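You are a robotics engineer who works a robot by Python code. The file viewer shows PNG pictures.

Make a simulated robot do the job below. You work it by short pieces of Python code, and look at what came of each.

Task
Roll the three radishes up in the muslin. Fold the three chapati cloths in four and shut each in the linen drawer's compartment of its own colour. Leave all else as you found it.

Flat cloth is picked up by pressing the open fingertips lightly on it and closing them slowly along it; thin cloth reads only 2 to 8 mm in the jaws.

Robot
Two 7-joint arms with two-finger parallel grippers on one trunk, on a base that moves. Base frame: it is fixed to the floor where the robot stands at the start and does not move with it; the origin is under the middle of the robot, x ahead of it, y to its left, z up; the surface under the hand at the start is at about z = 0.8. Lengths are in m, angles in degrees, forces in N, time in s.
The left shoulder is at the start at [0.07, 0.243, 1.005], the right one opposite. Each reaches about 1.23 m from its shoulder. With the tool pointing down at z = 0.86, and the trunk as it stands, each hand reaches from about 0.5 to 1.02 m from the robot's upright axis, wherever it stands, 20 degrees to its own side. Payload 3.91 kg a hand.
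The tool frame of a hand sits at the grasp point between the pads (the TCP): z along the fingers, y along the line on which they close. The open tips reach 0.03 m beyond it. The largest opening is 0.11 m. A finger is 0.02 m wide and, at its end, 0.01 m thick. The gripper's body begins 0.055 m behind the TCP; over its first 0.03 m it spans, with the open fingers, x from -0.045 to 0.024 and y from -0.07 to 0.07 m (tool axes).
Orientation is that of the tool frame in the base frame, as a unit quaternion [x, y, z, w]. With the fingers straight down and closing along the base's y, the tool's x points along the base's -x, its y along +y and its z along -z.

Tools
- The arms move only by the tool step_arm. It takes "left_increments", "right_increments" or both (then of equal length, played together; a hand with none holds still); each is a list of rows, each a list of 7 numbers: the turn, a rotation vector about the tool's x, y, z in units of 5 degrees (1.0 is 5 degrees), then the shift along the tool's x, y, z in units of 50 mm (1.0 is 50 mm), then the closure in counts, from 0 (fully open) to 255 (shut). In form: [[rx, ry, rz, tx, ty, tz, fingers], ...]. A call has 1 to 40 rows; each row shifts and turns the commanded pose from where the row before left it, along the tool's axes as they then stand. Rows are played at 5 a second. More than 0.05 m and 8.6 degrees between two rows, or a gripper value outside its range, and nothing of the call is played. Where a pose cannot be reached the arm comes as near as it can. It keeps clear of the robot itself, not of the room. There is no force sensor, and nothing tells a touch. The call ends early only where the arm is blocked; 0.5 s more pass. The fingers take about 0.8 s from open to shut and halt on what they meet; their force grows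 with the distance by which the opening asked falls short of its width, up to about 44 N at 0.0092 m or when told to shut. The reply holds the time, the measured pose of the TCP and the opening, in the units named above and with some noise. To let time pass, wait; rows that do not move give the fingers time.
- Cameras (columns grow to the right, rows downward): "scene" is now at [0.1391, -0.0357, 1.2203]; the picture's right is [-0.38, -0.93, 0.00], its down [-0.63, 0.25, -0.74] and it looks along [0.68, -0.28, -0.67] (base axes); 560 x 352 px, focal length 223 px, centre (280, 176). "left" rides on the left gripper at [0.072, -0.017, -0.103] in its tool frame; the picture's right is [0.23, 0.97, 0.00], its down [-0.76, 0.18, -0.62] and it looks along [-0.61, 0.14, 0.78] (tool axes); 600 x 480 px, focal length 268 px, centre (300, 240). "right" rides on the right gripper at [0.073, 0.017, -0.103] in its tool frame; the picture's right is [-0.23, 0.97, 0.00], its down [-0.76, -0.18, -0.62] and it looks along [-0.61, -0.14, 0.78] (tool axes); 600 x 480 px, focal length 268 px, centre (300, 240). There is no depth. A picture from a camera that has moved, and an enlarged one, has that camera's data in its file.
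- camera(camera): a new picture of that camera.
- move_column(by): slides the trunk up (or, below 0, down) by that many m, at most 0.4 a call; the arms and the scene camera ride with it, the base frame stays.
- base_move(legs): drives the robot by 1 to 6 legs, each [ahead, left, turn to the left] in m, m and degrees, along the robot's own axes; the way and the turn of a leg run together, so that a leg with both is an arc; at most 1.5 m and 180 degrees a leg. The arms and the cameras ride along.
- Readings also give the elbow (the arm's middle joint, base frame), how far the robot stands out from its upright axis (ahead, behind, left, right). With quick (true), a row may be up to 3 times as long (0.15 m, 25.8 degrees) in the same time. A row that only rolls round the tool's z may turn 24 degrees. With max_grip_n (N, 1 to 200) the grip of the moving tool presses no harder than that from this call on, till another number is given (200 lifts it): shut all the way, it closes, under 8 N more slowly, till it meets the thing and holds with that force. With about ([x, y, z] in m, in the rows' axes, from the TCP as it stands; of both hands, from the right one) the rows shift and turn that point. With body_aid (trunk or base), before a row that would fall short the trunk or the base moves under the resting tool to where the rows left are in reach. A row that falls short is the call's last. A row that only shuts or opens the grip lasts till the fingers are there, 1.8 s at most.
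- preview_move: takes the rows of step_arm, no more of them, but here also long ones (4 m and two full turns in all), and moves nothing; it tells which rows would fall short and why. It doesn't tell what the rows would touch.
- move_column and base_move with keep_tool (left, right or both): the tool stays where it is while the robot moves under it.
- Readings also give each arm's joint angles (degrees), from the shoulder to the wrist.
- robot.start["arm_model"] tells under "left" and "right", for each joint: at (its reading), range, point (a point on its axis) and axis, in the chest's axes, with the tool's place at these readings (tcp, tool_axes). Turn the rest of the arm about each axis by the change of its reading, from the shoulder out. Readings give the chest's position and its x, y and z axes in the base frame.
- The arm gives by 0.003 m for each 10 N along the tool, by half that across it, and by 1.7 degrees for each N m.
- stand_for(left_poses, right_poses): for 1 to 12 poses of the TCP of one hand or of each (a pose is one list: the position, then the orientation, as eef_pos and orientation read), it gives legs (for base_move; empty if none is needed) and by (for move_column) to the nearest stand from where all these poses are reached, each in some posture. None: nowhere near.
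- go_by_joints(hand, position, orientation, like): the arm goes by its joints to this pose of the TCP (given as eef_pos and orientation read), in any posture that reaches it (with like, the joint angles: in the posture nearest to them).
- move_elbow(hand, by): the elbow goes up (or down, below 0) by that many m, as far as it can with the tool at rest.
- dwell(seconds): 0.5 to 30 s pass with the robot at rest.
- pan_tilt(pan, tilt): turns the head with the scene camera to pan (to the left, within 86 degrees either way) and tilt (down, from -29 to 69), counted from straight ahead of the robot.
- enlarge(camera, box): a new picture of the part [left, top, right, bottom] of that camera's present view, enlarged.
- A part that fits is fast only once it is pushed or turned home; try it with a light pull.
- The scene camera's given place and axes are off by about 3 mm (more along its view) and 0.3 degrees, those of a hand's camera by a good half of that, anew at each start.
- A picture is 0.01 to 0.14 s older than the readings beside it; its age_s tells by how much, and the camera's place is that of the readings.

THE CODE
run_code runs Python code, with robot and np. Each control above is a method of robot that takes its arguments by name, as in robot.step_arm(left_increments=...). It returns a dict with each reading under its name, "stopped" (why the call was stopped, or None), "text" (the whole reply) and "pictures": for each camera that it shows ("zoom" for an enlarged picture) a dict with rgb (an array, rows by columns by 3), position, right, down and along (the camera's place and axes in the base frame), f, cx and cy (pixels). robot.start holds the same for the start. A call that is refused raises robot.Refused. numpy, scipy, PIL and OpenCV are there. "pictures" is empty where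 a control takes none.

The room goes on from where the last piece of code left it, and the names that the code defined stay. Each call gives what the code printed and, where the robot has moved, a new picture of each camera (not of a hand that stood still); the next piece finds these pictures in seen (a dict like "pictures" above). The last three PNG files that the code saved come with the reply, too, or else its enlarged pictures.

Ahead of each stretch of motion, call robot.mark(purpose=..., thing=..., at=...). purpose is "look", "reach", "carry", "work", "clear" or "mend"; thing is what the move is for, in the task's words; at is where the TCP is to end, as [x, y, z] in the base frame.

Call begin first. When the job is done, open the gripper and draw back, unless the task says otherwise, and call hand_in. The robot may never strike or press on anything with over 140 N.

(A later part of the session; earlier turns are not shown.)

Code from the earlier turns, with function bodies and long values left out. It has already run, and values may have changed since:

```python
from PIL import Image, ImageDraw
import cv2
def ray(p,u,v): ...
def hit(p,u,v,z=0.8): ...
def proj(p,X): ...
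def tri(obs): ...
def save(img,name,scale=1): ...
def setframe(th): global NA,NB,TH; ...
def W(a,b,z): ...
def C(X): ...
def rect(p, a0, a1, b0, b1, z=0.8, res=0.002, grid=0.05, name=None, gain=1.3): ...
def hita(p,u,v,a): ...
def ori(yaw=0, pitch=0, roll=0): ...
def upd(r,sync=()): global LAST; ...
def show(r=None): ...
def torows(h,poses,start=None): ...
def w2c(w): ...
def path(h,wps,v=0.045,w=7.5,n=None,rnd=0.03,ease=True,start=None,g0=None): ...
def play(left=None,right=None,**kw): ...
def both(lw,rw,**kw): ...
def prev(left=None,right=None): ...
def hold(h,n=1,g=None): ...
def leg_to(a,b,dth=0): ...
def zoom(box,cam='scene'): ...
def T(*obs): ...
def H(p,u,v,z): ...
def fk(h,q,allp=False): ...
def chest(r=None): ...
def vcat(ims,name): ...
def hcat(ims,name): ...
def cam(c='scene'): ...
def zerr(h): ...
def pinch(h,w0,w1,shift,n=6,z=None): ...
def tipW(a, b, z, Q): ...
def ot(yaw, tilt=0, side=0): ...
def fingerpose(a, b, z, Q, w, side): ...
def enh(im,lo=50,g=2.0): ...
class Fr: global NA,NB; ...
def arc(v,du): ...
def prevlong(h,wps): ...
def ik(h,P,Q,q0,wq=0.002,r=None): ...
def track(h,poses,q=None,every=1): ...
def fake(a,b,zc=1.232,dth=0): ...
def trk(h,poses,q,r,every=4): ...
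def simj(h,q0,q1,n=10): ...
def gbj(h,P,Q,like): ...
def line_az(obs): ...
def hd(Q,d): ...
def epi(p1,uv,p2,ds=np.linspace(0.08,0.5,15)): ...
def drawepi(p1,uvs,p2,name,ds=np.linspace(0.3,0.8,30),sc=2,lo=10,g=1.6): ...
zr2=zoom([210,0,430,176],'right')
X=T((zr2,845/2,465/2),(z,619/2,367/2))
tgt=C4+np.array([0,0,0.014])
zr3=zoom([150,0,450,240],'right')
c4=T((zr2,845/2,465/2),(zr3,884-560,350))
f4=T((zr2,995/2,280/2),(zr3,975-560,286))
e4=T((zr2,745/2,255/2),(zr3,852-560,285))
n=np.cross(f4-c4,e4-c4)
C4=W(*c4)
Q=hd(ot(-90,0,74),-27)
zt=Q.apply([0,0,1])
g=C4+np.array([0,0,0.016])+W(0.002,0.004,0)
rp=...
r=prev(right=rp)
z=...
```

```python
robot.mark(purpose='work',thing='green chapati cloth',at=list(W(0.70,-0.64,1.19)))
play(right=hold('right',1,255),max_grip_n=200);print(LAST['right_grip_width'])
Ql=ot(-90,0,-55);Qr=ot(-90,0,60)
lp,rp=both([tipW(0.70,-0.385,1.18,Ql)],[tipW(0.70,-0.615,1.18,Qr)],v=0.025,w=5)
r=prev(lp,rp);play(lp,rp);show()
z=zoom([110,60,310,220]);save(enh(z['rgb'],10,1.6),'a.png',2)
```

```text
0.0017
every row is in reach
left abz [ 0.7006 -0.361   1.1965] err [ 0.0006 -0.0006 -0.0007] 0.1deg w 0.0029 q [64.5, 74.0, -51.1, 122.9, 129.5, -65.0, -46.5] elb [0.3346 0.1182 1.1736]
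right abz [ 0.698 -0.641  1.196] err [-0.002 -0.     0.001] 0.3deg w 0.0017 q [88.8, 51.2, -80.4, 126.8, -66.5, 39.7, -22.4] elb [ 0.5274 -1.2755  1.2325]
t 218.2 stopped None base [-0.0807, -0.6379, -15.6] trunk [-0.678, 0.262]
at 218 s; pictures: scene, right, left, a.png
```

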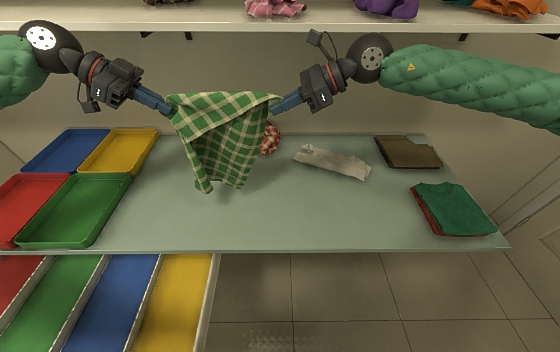

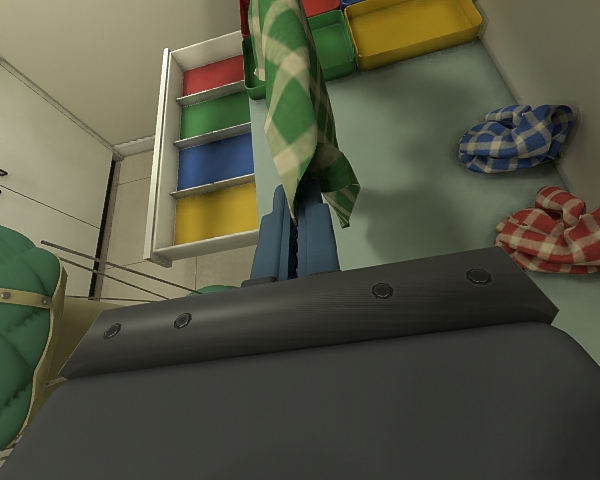

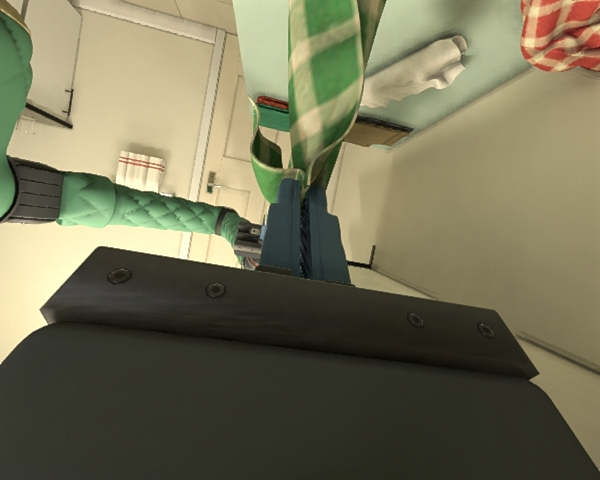

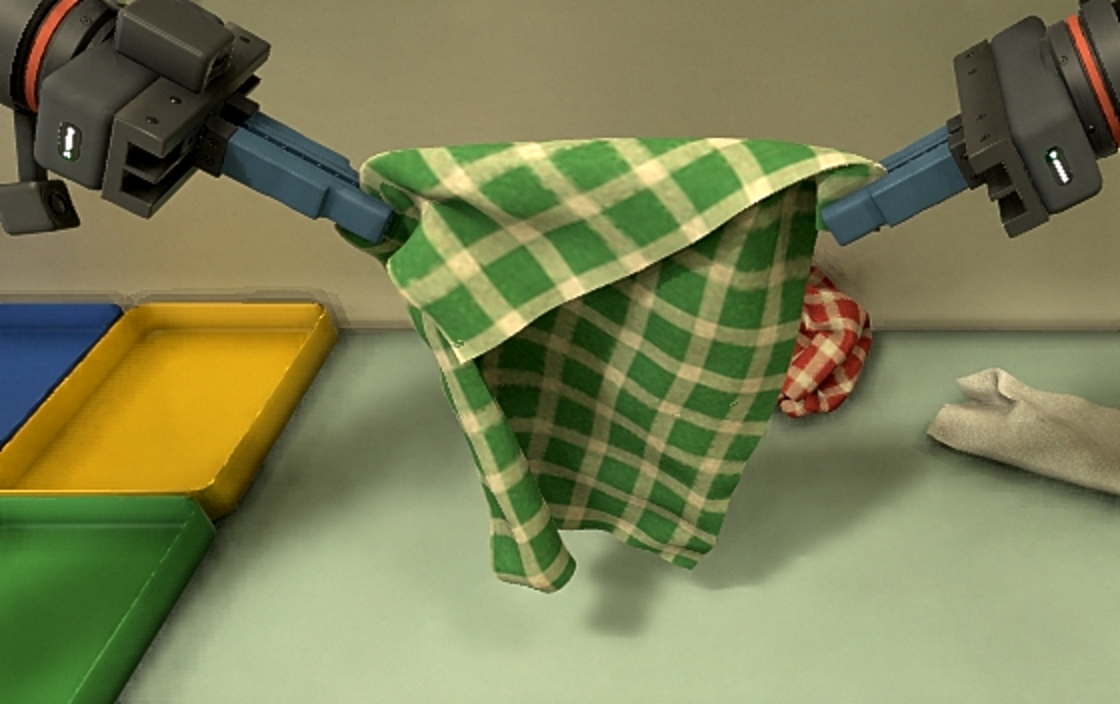

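```python
robot.mark(purpose='reach',thing='green chapati cloth corner',at=list(W(0.70,-0.33,1.06)))
play(hold('left',1,w2c(0.05)))
lp,rp=both([tipW(0.70,-0.335,1.20,Ql),(W(0.70,-0.30,1.05),ot(-90,0,-80),w2c(0.05))],[tipW(0.70,-0.60,1.24,Qr),tipW(0.70,-0.55,1.31,ot(-90,0,45))],v=0.03,w=6)
track('left',lp,every=3);r=prev(lp,rp);play(lp,rp);show()
upd(robot.dwell(seconds=0.5))
z=zoom([150,30,330,200]);zl=zoom([100,0,500,320],'left')
hcat([enh(z['rgb'],10,1.6),enh(zl['rgb'],10,1.3)],'a.png')
```

```text
0 [ 0.7  -0.35  1.2 ] [ 64.  74. -51. 121. 130. -66. -48.] 0.000 elb [0.34 0.12 1.17]
3 [ 0.7  -0.31  1.17] [ 58.  79. -51. 119. 139. -63. -60.] 0.000 elb [0.29 0.14 1.18]
6 [ 0.7  -0.3   1.09] [ 47.  80. -52. 117. 153. -56. -80.] 0.000 elb [0.27 0.14 1.16]
8 [ 0.7  -0.3   1.05] [ 41.  79. -53. 115. 160. -55. -90.] 0.000 elb [0.27 0.14 1.14]
every row is in reach
left abz [ 0.7018 -0.3011  1.0512] err [ 0.0018 -0.0011  0.0012] 0.3deg w 0.0506 q [41.3, 79.9, -52.9, 116.3, 160.4, -54.9, -91.0] elb [0.2665 0.1385 1.1551]
right abz [ 0.699  -0.5702  1.3328] err [-0.001   0.001   0.0016] 0.5deg w 0.0017 q [106.2, 38.7, -80.2, 118.1, -63.3, 56.2, -8.7] elb [ 0.5893 -1.189   1.3654]
t 222.1 stopped None base [-0.0807, -0.6379, -15.6] trunk [-0.678, 0.262]
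at 223 s; pictures: scene, right, left, a.png
```

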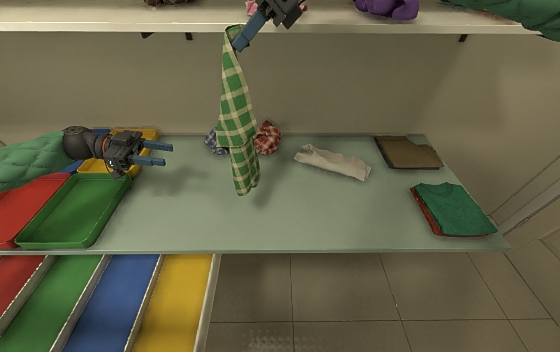

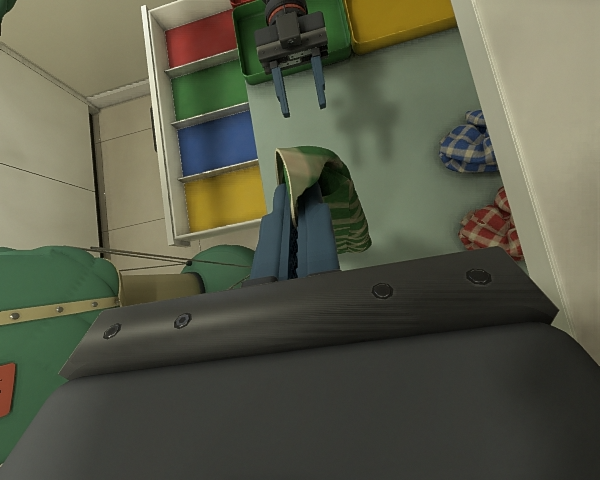

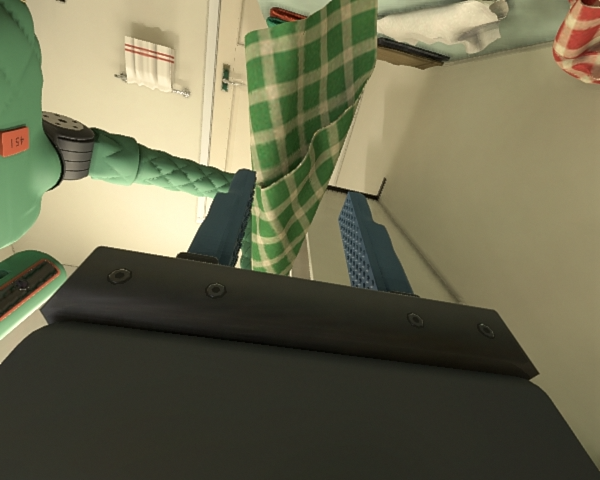

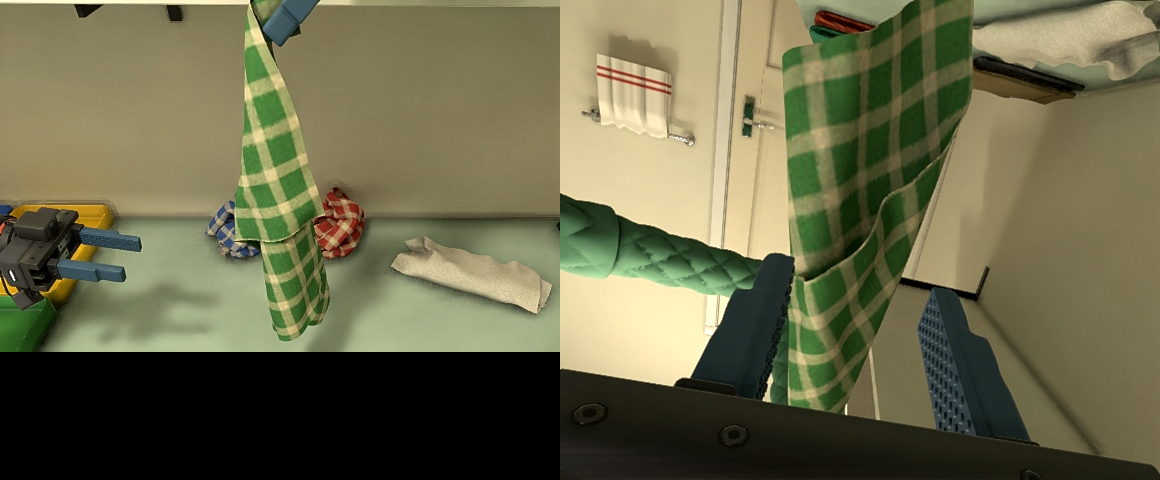

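```python
show()
z=zoom([195,95,285,205]);zl=zoom([220,0,420,290],'left')
hcat([cv2.resize(enh(z['rgb'],10,1.6)[:,130:430],None,fx=2.6,fy=2.6,interpolation=cv2.INTER_CUBIC),cv2.resize(enh(zl['rgb'],10,1.3)[::-1,::-1][:,120:480].copy(),None,fx=1.9,fy=1.9,interpolation=cv2.INTER_CUBIC)],'a.png')
zt_=zoom([200,15,290,110]);save(enh(zt_['rgb'],10,1.6),'b.png',1.5)
```

```text
left abz [ 0.7003 -0.301   1.0506] err [ 0.0003 -0.001   0.0006] 0.3deg w 0.0506 q [41.3, 79.9, -52.9, 116.3, 160.4, -55.0, -91.1] elb [0.2644 0.1352 1.1563]
right abz [ 0.6999 -0.5711  1.3332] err [-0.0001  0.0001  0.002 ] 0.5deg w 0.0017 q [106.2, 38.6, -80.2, 118.0, -63.3, 56.2, -8.7] elb [ 0.5893 -1.189   1.3654]
t 222.6 stopped None base [-0.0807, -0.6379, -15.6] trunk [-0.678, 0.262]
at 228 s; pictures: a.png, b.png
```

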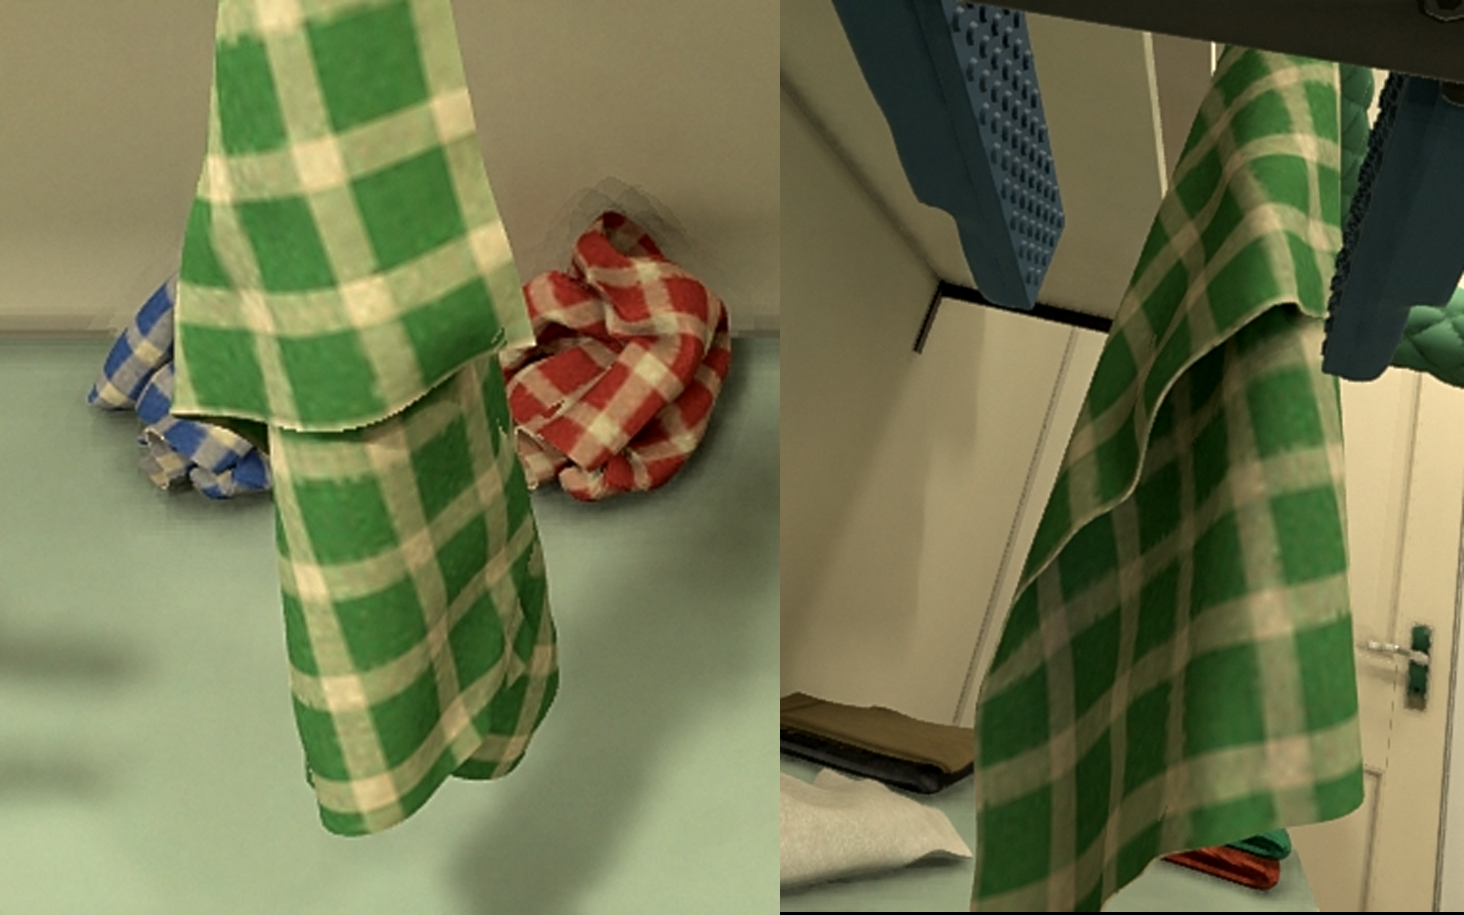

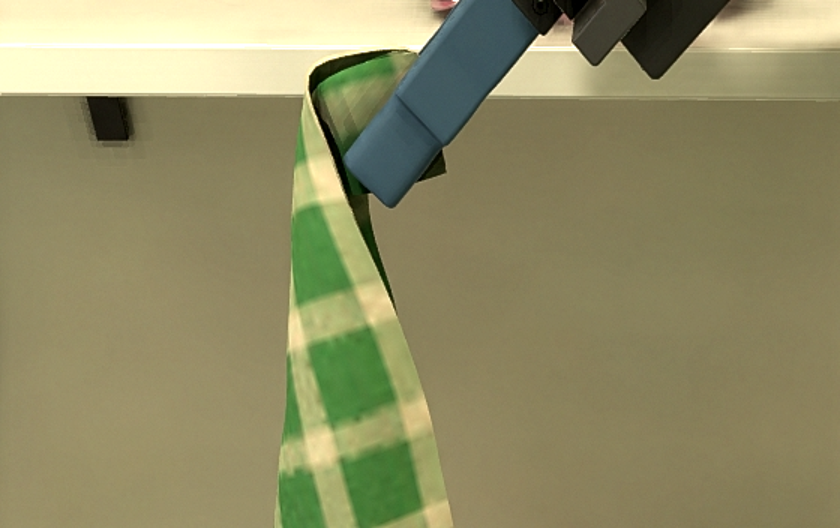

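```python
robot.mark(purpose='work',thing='green chapati cloth',at=list(W(0.70,-0.58,1.27)))
rp=path('right',[tipW(0.70,-0.58,1.24,ot(-90,0,-12))],v=0.025,w=7)
track('right',rp,every=3);r=prev(right=rp)
if 'every' in r['text']:
    play(right=rp+[rp[-1]]*2);show()
    z=zoom([170,40,330,230]);zl=zoom([150,0,450,290],'left')
    hcat([cv2.resize(enh(z['rgb'],10,1.6)[:,100:460],None,fx=2,fy=2,interpolation=cv2.INTER_CUBIC),cv2.resize(enh(zl['rgb'],10,1.3)[::-1,::-1].copy(),None,fx=1.4,fy=1.4,interpolation=cv2.INTER_CUBIC)],'a.png')
```

```text
0 [ 0.7  -0.57  1.33] [106.  38. -81. 117. -63.  59. -10.] 0.000 elb [ 0.59 -1.17  1.37]
3 [ 0.7  -0.57  1.31] [112.  33. -87. 114. -64.  73.  -8.] 0.000 elb [ 0.6  -1.13  1.42]
6 [ 0.7  -0.57  1.29] [117.  26. -93. 111. -64.  86.  -7.] 0.000 elb [ 0.61 -1.08  1.46]
9 [ 0.7  -0.57  1.27] [120.  21. -98. 108. -64.  96.  -6.] 0.000 elb [ 0.62 -1.03  1.49]
every row is in reach
left abz [ 0.7004 -0.301   1.0507] err [ 0.0004 -0.001   0.0007] 0.4deg w 0.0506 q [41.4, 79.9, -52.9, 116.4, 160.2, -54.9, -90.8] elb [0.2684 0.1341 1.1545]
right abz [ 0.6988 -0.5728  1.2697] err [-0.0012  0.001   0.0004] 0.4deg w 0.0017 q [120.8, 20.4, -97.8, 109.1, -63.3, 96.0, -4.8] elb [ 0.6111 -1.0323  1.4962]
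t 230.9 stopped None base [-0.0807, -0.6379, -15.6] trunk [-0.678, 0.262]
at 231 s; pictures: scene, right, a.png
```

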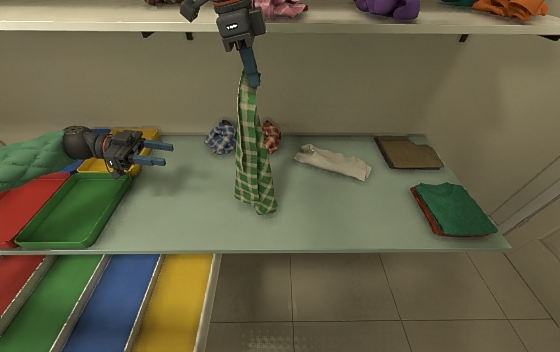

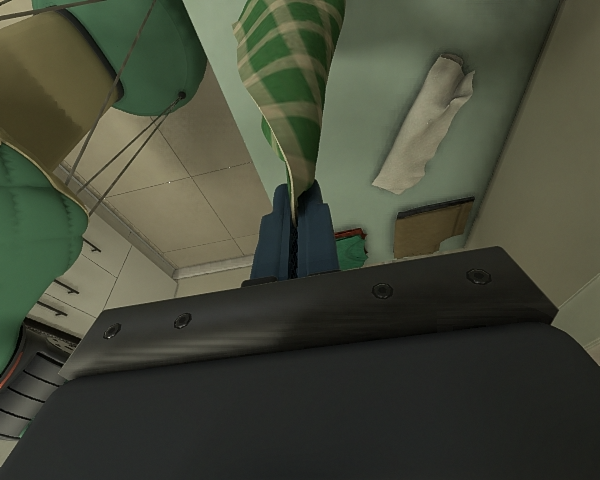

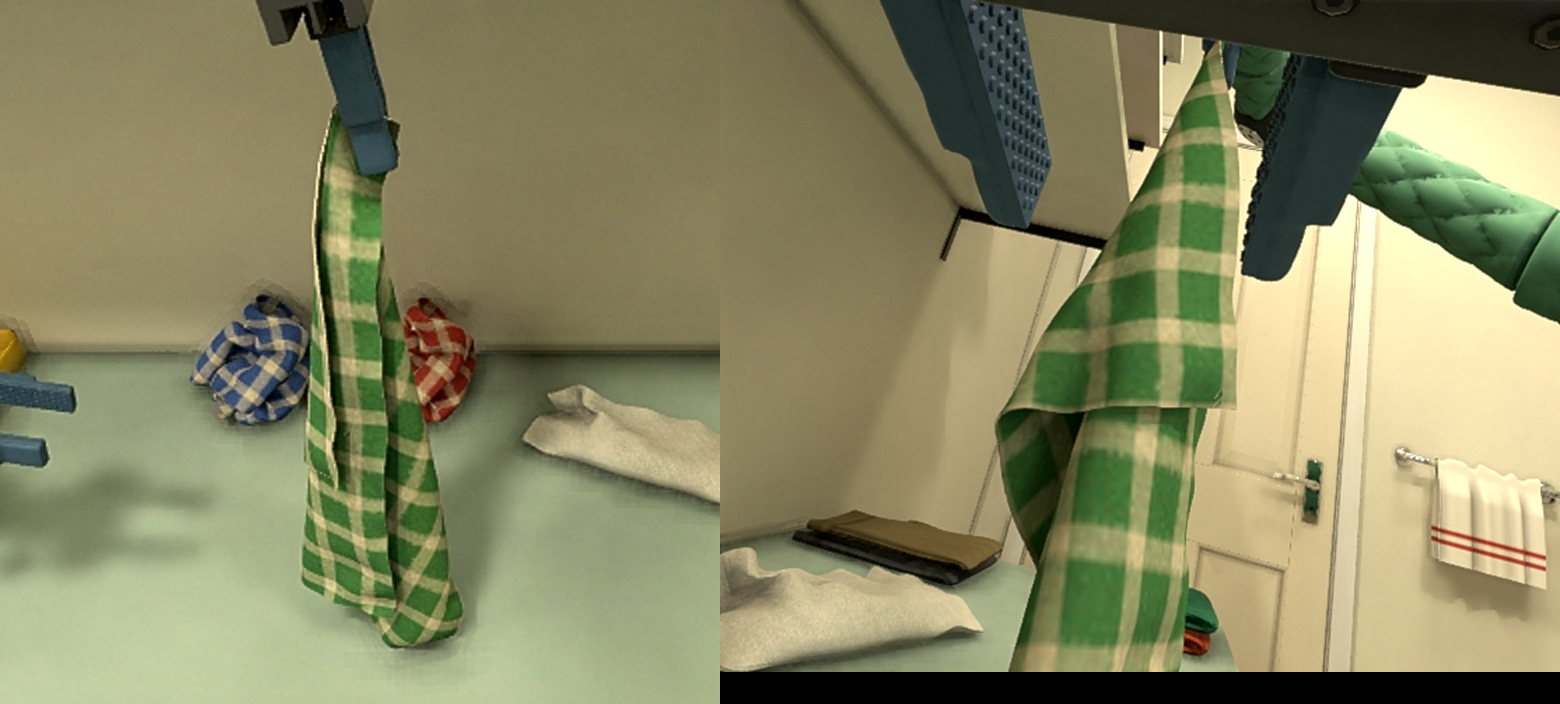

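```python
c1=T((z,268.5,243.5),(zl,231.4,188))
Qr2=hd(ot(-90,0,-6),-70)
rp=path('right',[tipW(0.70,-0.58,1.24,Qr2)],v=0.025,w=6)
lp=path('left',[(W(0.68,-0.42,1.0),hd(ot(-90,0,-72),12),w2c(0.04))],n=len(rp))
track('right',rp,every=4);track('left',lp,every=4);r=prev(lp,rp)
if 'every' in r['text']:
    play(lp+[lp[-1]]*3,rp);show()
    z=zoom([190,120,300,230]);zl=zoom([150,0,450,290],'left')
    hcat([cv2.resize(enh(z['rgb'],10,1.6)[:,100:460],None,fx=2,fy=2,interpolation=cv2.INTER_CUBIC),cv2.resize(enh(zl['rgb'],10,1.3),None,fx=1.4,fy=1.4,interpolation=cv2.INTER_CUBIC)],'a.png')
```

```text
[ 0.6564 -0.5367  1.0297] [array([-0. ,  2.9]), array([3.4, 5.5])]
0 [ 0.7  -0.57  1.27] [120.  21. -99. 108. -63.  95.  -3.] 0.000 elb [ 0.61 -1.03  1.49]
4 [ 0.7  -0.58  1.27] [ 122.   21. -101.  107.  -59.   92.   18.] 0.000 elb [ 0.6  -1.03  1.5 ]
8 [ 0.7  -0.58  1.27] [ 124.   22. -104.  107.  -55.   87.   38.] 0.000 elb [ 0.59 -1.04  1.52]
12 [ 0.7  -0.58  1.27] [ 126.   23. -107.  108.  -53.   83.   56.] 0.000 elb [ 0.58 -1.05  1.53]
0 [ 0.7  -0.31  1.05] [ 42.  79. -53. 116. 159. -54. -90.] 0.000 elb [0.27 0.14 1.14]
4 [ 0.69 -0.35  1.03] [ 42.  78. -56. 120. 153. -45. -85.] 0.000 elb [0.28 0.14 1.13]
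8 [ 0.69 -0.39  1.01] [ 44.  76. -59. 124. 144. -36. -77.] 0.000 elb [0.29 0.13 1.12]
12 [ 0.68 -0.42  1.  ] [ 47.  74. -64. 128. 133. -28. -67.] 0.000 elb [0.31 0.13 1.12]
every row is in reach
left abz [ 0.6801 -0.4192  1.0006] err [0.0001 0.0008 0.0006] 0.2deg w 0.0405 q [46.6, 75.3, -63.4, 128.7, 133.7, -27.9, -67.6] elb [0.3029 0.1229 1.1274]
right abz [ 0.7017 -0.5775  1.2723] err [-0.0012  0.0015  0.0025] 0.2deg w 0.0017 q [127.7, 22.4, -106.5, 108.8, -52.3, 82.5, 57.2] elb [ 0.5768 -1.0504  1.5379]
t 234.9 stopped None base [-0.0807, -0.6379, -15.6] trunk [-0.678, 0.262]
at 235 s; pictures: scene, right, left, a.png
```

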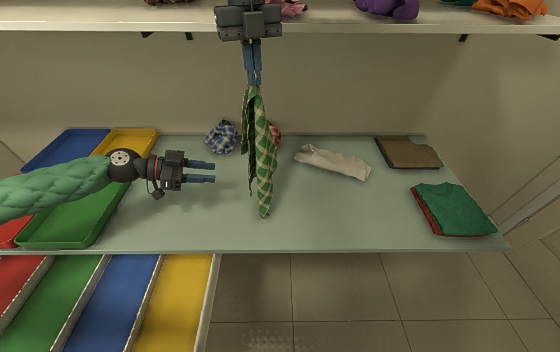

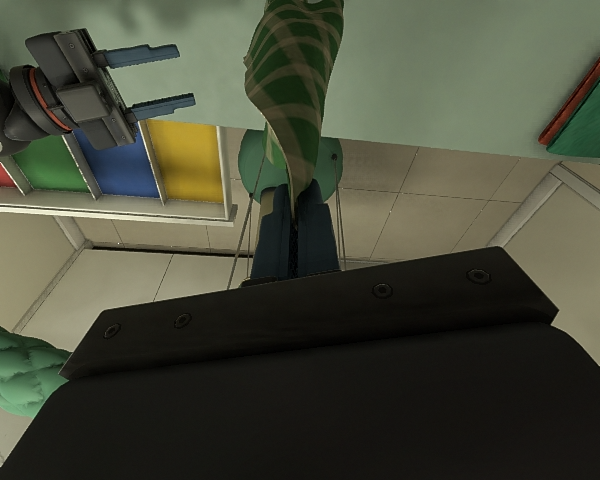

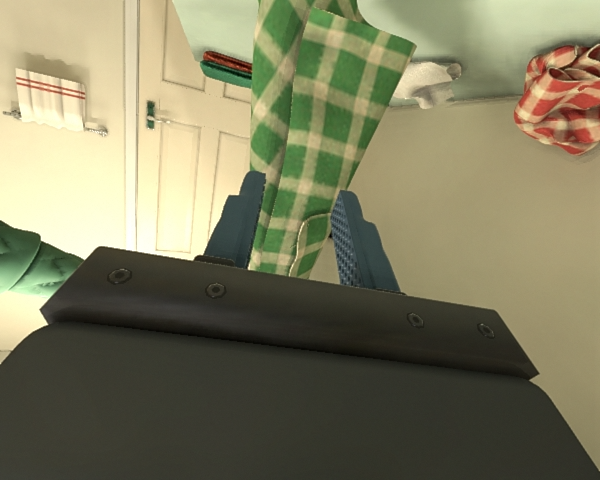

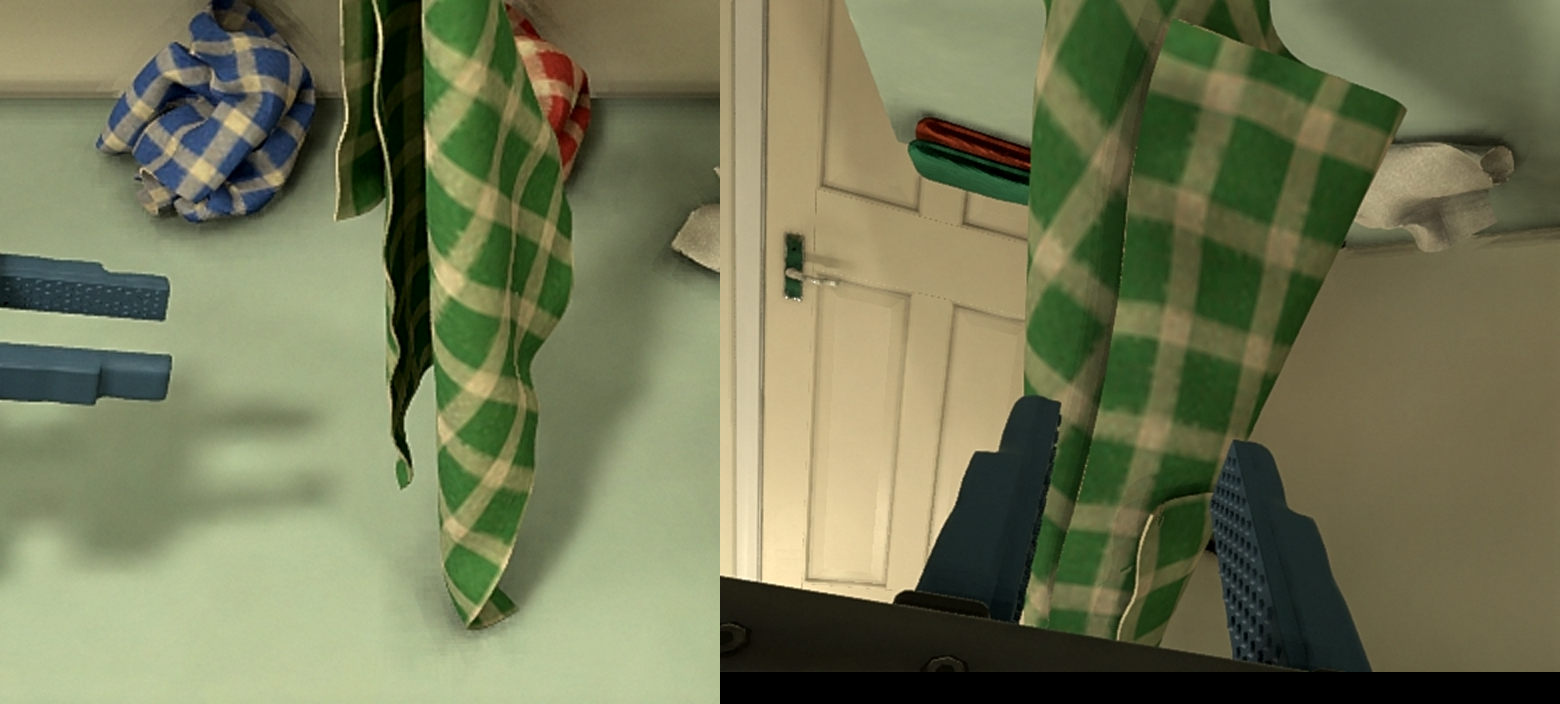

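```python
c1=T((z,267.5,109),(zl,308.6,365.7))
c3=T((z,100+403/2,487/2),(zl,(1178-720)/1.4,18/1.4))
drawepi(zl,[(308.6,365.7),((1210-720)/1.4,495/1.4),((1135-720)/1.4,600/1.4),((1085-720)/1.4,470/1.4)],z,'a.png',ds=np.linspace(0.1,0.4,20))
GL=cam('right');print(proj(GL,W(*c1)))
```

```text
[ 0.7246 -0.5247  1.0323] [array([2.1, 4.3]), array([3.4, 6.9])]
[ 0.7011 -0.541   0.8733] [array([-0.2,  3.9]), array([4.8, 9.6])]
[245.5871  52.0095]
at 237 s; pictures: a.png
```

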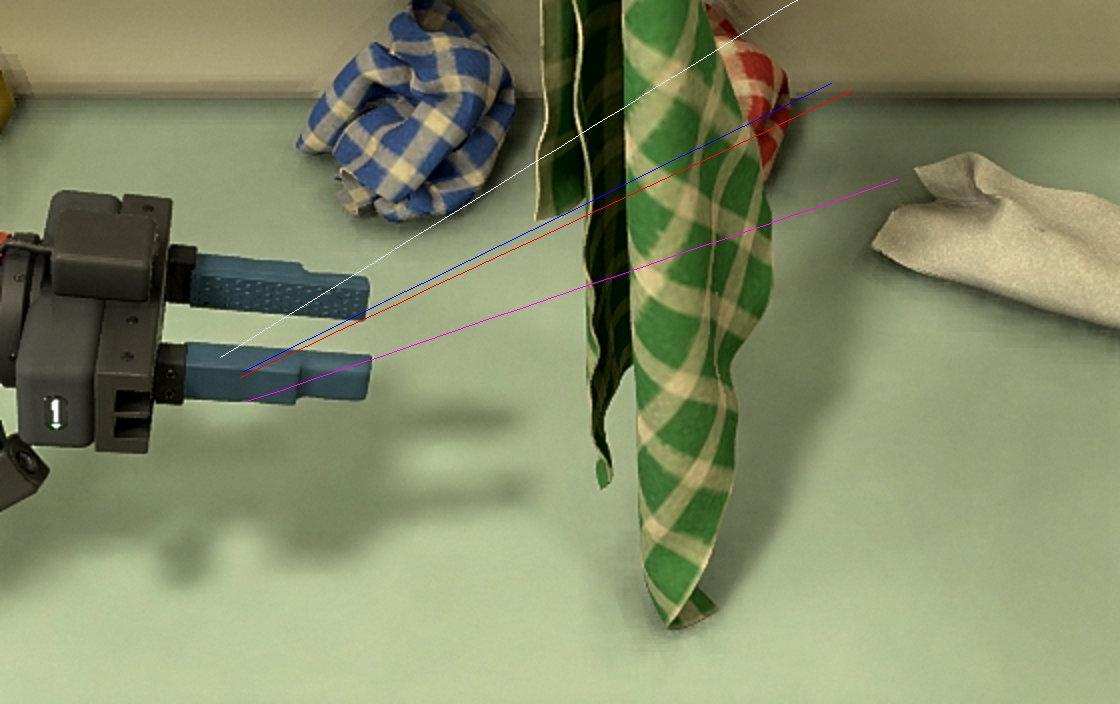

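```python
e1=T((z,290,102),(zl,(1210-720)/1.4,495/1.4))
o,d=ray(zl,308.6,365.7);C1=o+d*((W(*c1)-o)@d);print(C(C1))
Q=hd(ot(-90,0,-58),40);zt=Q.apply([0,0,1]);print(C(zt))
g=C1+np.array([0,0,0.011])+W(0.004,-0.004,0)
robot.mark(purpose='reach',thing='green chapati cloth corner',at=list(g-zt*0.017))
lp=path('left',[(g-zt*0.065,Q,w2c(0.034)),(g-zt*0.045,Q)],v=0.02,w=6,rnd=0.01)
track('left',lp,every=2);r=prev(lp)
if 'every' in r['text']:
    play(lp);show()
    z=zoom([190,120,300,230]);zl=zoom([150,60,450,300],'left')
    hcat([cv2.resize(enh(z['rgb'],10,1.6)[:,100:460],None,fx=2,fy=2,interpolation=cv2.INTER_CUBIC),cv2.resize(enh(zl['rgb'],10,1.3),None,fx=1.4,fy=1.4,interpolation=cv2.INTER_CUBIC)],'a.png')
```

```text
[ 0.7516 -0.5395  1.0226] [array([0.3, 0.5]), array([0.4, 0.8])]
[ 0.7223 -0.5265  1.0291]
[ 0.5451 -0.6496 -0.5299]
0 [ 0.68 -0.43  1.01] [ 50.  74. -67. 129. 126. -25. -58.] 0.000 elb [0.31 0.13 1.13]
2 [ 0.68 -0.45  1.03] [ 58.  73. -71. 134.  90. -23. -15.] 0.001 elb [0.33 0.12 1.14]
4 [ 0.69 -0.47  1.06] [ 57.  69. -65. 138.  62. -35.  18.] 0.000 elb [0.36 0.11 1.12]
6 [ 0.7  -0.5   1.07] [ 58.  64. -64. 139.  53. -46.  31.] 0.000 elb [0.4  0.09 1.1 ]
7 [ 0.7  -0.5   1.06] [ 58.  63. -64. 139.  52. -46.  31.] 0.000 elb [0.41 0.08 1.1 ]
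every row is in reach
left abz [ 0.7018 -0.5     1.0642] err [0.     0.0013 0.0002] 0.1deg w 0.0346 q [65.8, 65.5, -72.3, 139.8, 51.0, -42.4, 34.4] elb [0.4064 0.0849 1.1361]
right abz [ 0.7006 -0.5768  1.2705] err [-0.0023  0.0021  0.0007] 0.2deg w 0.0017 q [127.7, 22.3, -106.4, 108.9, -52.3, 82.5, 57.3] elb [ 0.5755 -1.051   1.5344]
t 238.6 stopped None base [-0.0807, -0.6379, -15.6] trunk [-0.678, 0.262]
at 239 s; pictures: scene, left, a.png
```

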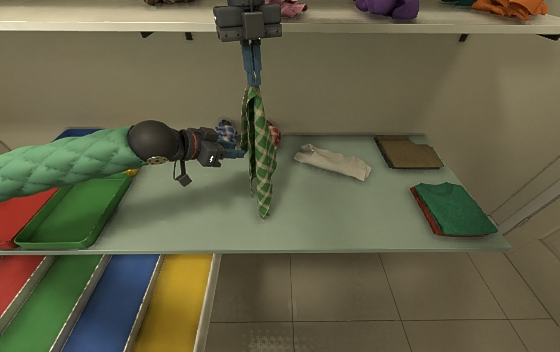

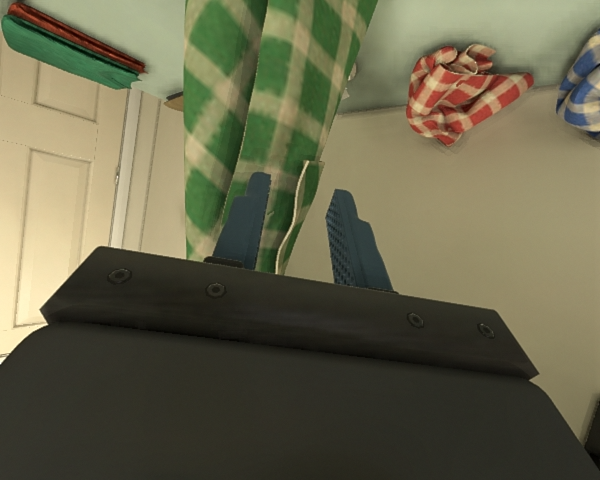

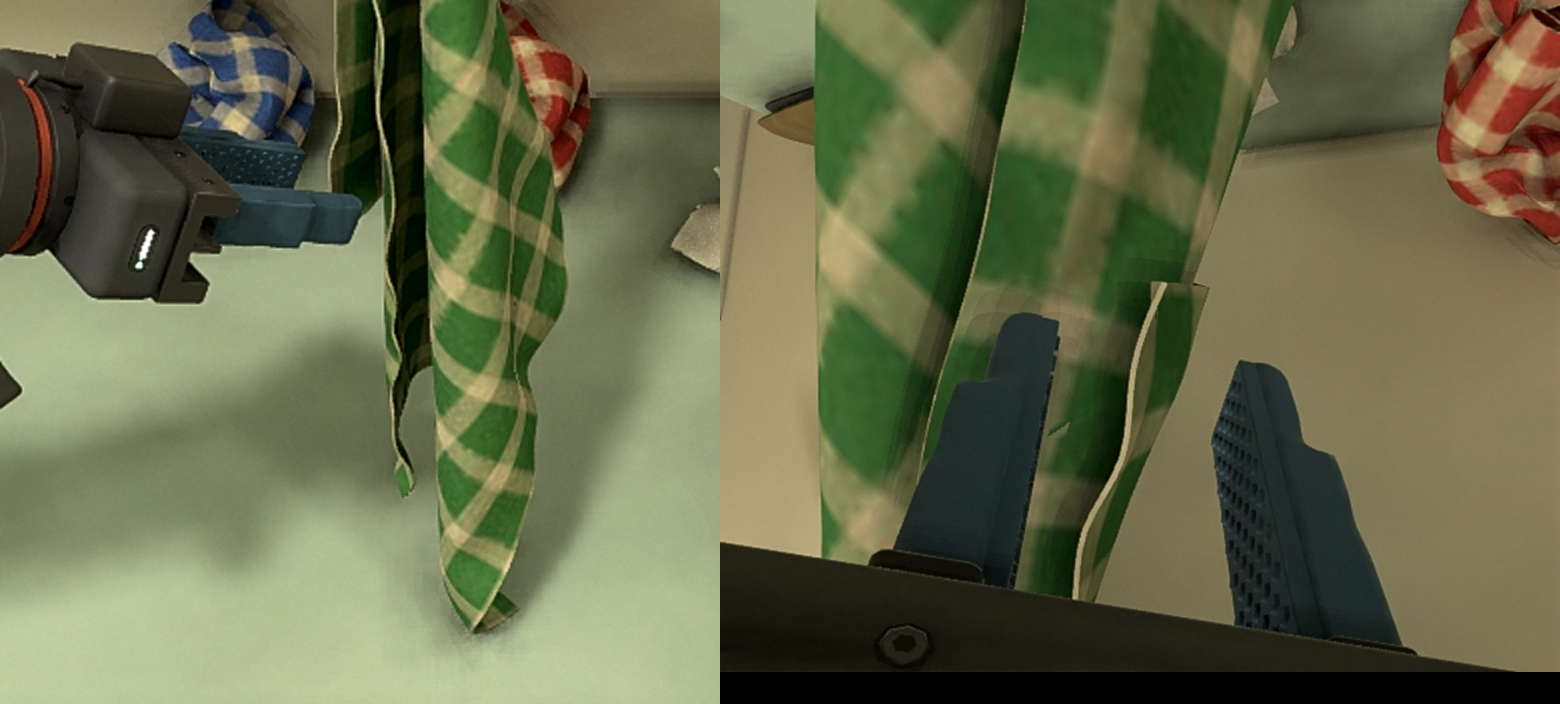

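```python
play(path('left',[(g-zt*0.016,Q,w2c(0.03))],v=0.012))
play(hold('left',1,255));print(LAST['left_grip_width'])
robot.mark(purpose='work',thing='green chapati cloth',at=list(W(0.74,-0.40,1.23)))
Ql=ot(-90,0,-15);Qr=ot(-90,0,15)
lp,rp=both([tipW(0.725,-0.47,1.09,hd(ot(-90,0,-40),25)),tipW(0.73,-0.39,1.20,Ql)],[tipW(0.715,-0.59,1.23,hd(ot(-90,0,5),-35)),tipW(0.73,-0.59,1.20,Qr)],v=0.025,w=6)
print(max(np.linalg.norm((a[0]+a[1].apply([0,0,.02]))-(b[0]+b[1].apply([0,0,.02]))) for a,b in zip(lp,rp)))
track('left',lp,every=4);r=prev(lp,rp)
if 'every' in r['text']:
    play(lp,rp);show()
    z=zoom([130,50,330,230]);save(enh(z['rgb'],10,1.6),'a.png',2)
```

```text
0.0018
0.21313244351559935
0 [ 0.72 -0.51  1.06] [ 67.  62. -74. 136.  54. -44.  30.] 0.000 elb [0.43 0.07 1.13]
4 [ 0.72 -0.46  1.11] [ 77.  65. -73. 132.  87. -56.   3.] 0.000 elb [0.42 0.09 1.18]
8 [ 0.72 -0.42  1.16] [ 84.  63. -71. 126. 101. -74. -14.] 0.000 elb [0.44 0.08 1.21]
12 [ 0.73 -0.39  1.22] [ 91.  60. -70. 119. 108. -93. -26.] 0.000 elb [0.47 0.06 1.25]
13 [ 0.73 -0.38  1.23] [ 92.  60. -70. 119. 108. -95. -27.] 0.000 elb [0.47 0.06 1.25]
every row is in reach
left abz [ 0.7306 -0.3816  1.23  ] err [0.0006 0.0007 0.001 ] 0.1deg w 0.0018 q [93.7, 61.0, -72.0, 119.9, 109.2, -94.0, -27.5] elb [0.4579 0.0636 1.2638]
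right abz [ 0.728  -0.5978  1.2308] err [-0.002   0.      0.0018] 0.3deg w 0.0017 q [113.4, 32.2, -95.5, 114.3, -67.1, 73.7, -9.5] elb [ 0.6021 -1.1367  1.4199]
t 245.4 stopped None base [-0.0807, -0.6379, -15.6] trunk [-0.678, 0.262]
at 246 s; pictures: scene, right, left, a.png
```

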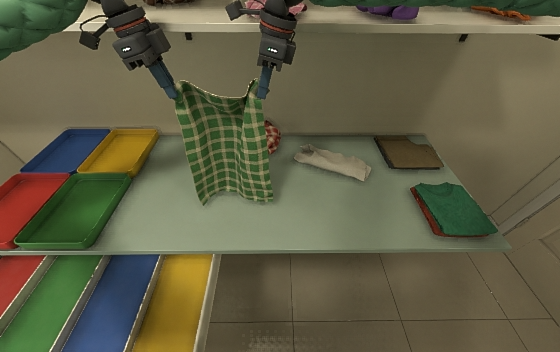

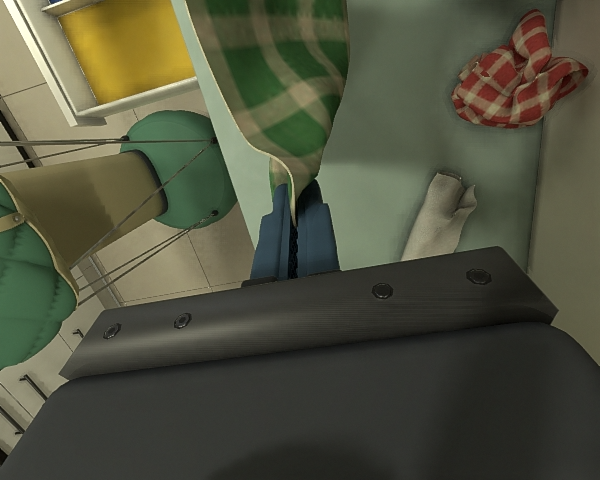

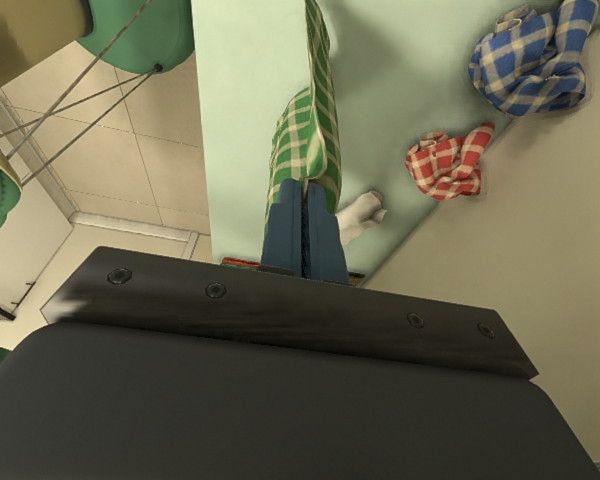

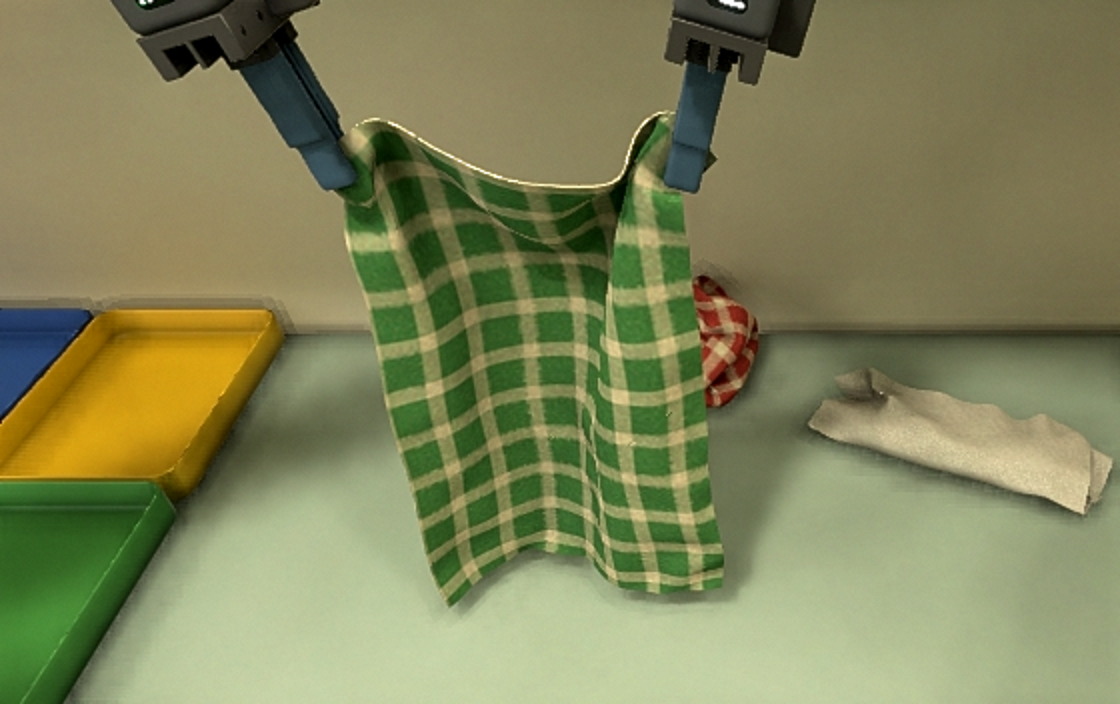

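```python
lp,rp=both([tipW(0.73,-0.37,1.20,Ql)],[tipW(0.73,-0.61,1.20,Qr)],v=0.01)
play(lp+[lp[-1]],rp);show()
z=zoom([130,50,330,230]);save(enh(z['rgb'],10,1.6),'a.png',2)
def rectv(p,a,b0,b1,z0,z1,res=0.0007,grid=0.05,gain=1.5):
    zz=np.arange(z1,z0,-res);bb=np.arange(b1,b0,-res);Z,B=np.meshgrid(zz,bb,indexing='ij')
    X=a*NA+B[...,None]*NB+Z[...,None]*np.array([0,0,1.]);uv=proj(p,X).astype(np.float32)
    im=cv2.remap(np.ascontiguousarray(p['rgb']),uv[...,0]-0.5,uv[...,1]-0.5,cv2.INTER_CUBIC)
    im=Image.fromarray(np.clip(im*gain,0,255).astype(np.uint8));d=ImageDraw.Draw(im,'RGBA')
    for q in np.arange(np.ceil(z0/grid)*grid,z1,grid):
        y=(z1-q)/res;d.line([0,y,im.width,y],fill=(255,255,255,50));d.text((2,y),'%.2f'%q,fill=(255,255,0,255))
    for b in np.arange(np.ceil(b0/grid)*grid,b1,grid):
        x=(b1-b)/res;d.line([x,0,x,im.height],fill=(255,255,255,50));d.text((x+1,2),'%.2f'%b,fill=(0,255,255,255))
    return im
save(rectv(z,0.73,-0.70,-0.28,0.78,1.28),'b.png')
```

```text
left abz [ 0.7304 -0.3618  1.2294] err [0.0004 0.0004 0.0004] 0.1deg w 0.0018 q [93.2, 62.8, -71.4, 119.6, 109.4, -94.6, -29.4] elb [0.4432 0.0722 1.2622]
right abz [ 0.7297 -0.6174  1.2291] err [-0.0003  0.0004  0.0001] 0.5deg w 0.0017 q [113.2, 34.3, -95.4, 115.3, -67.1, 74.3, -10.4] elb [ 0.594  -1.155   1.4166]
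t 249.9 stopped None base [-0.0807, -0.6379, -15.6] trunk [-0.678, 0.262]
at 250 s; pictures: scene, right, left, a.png, b.png
```

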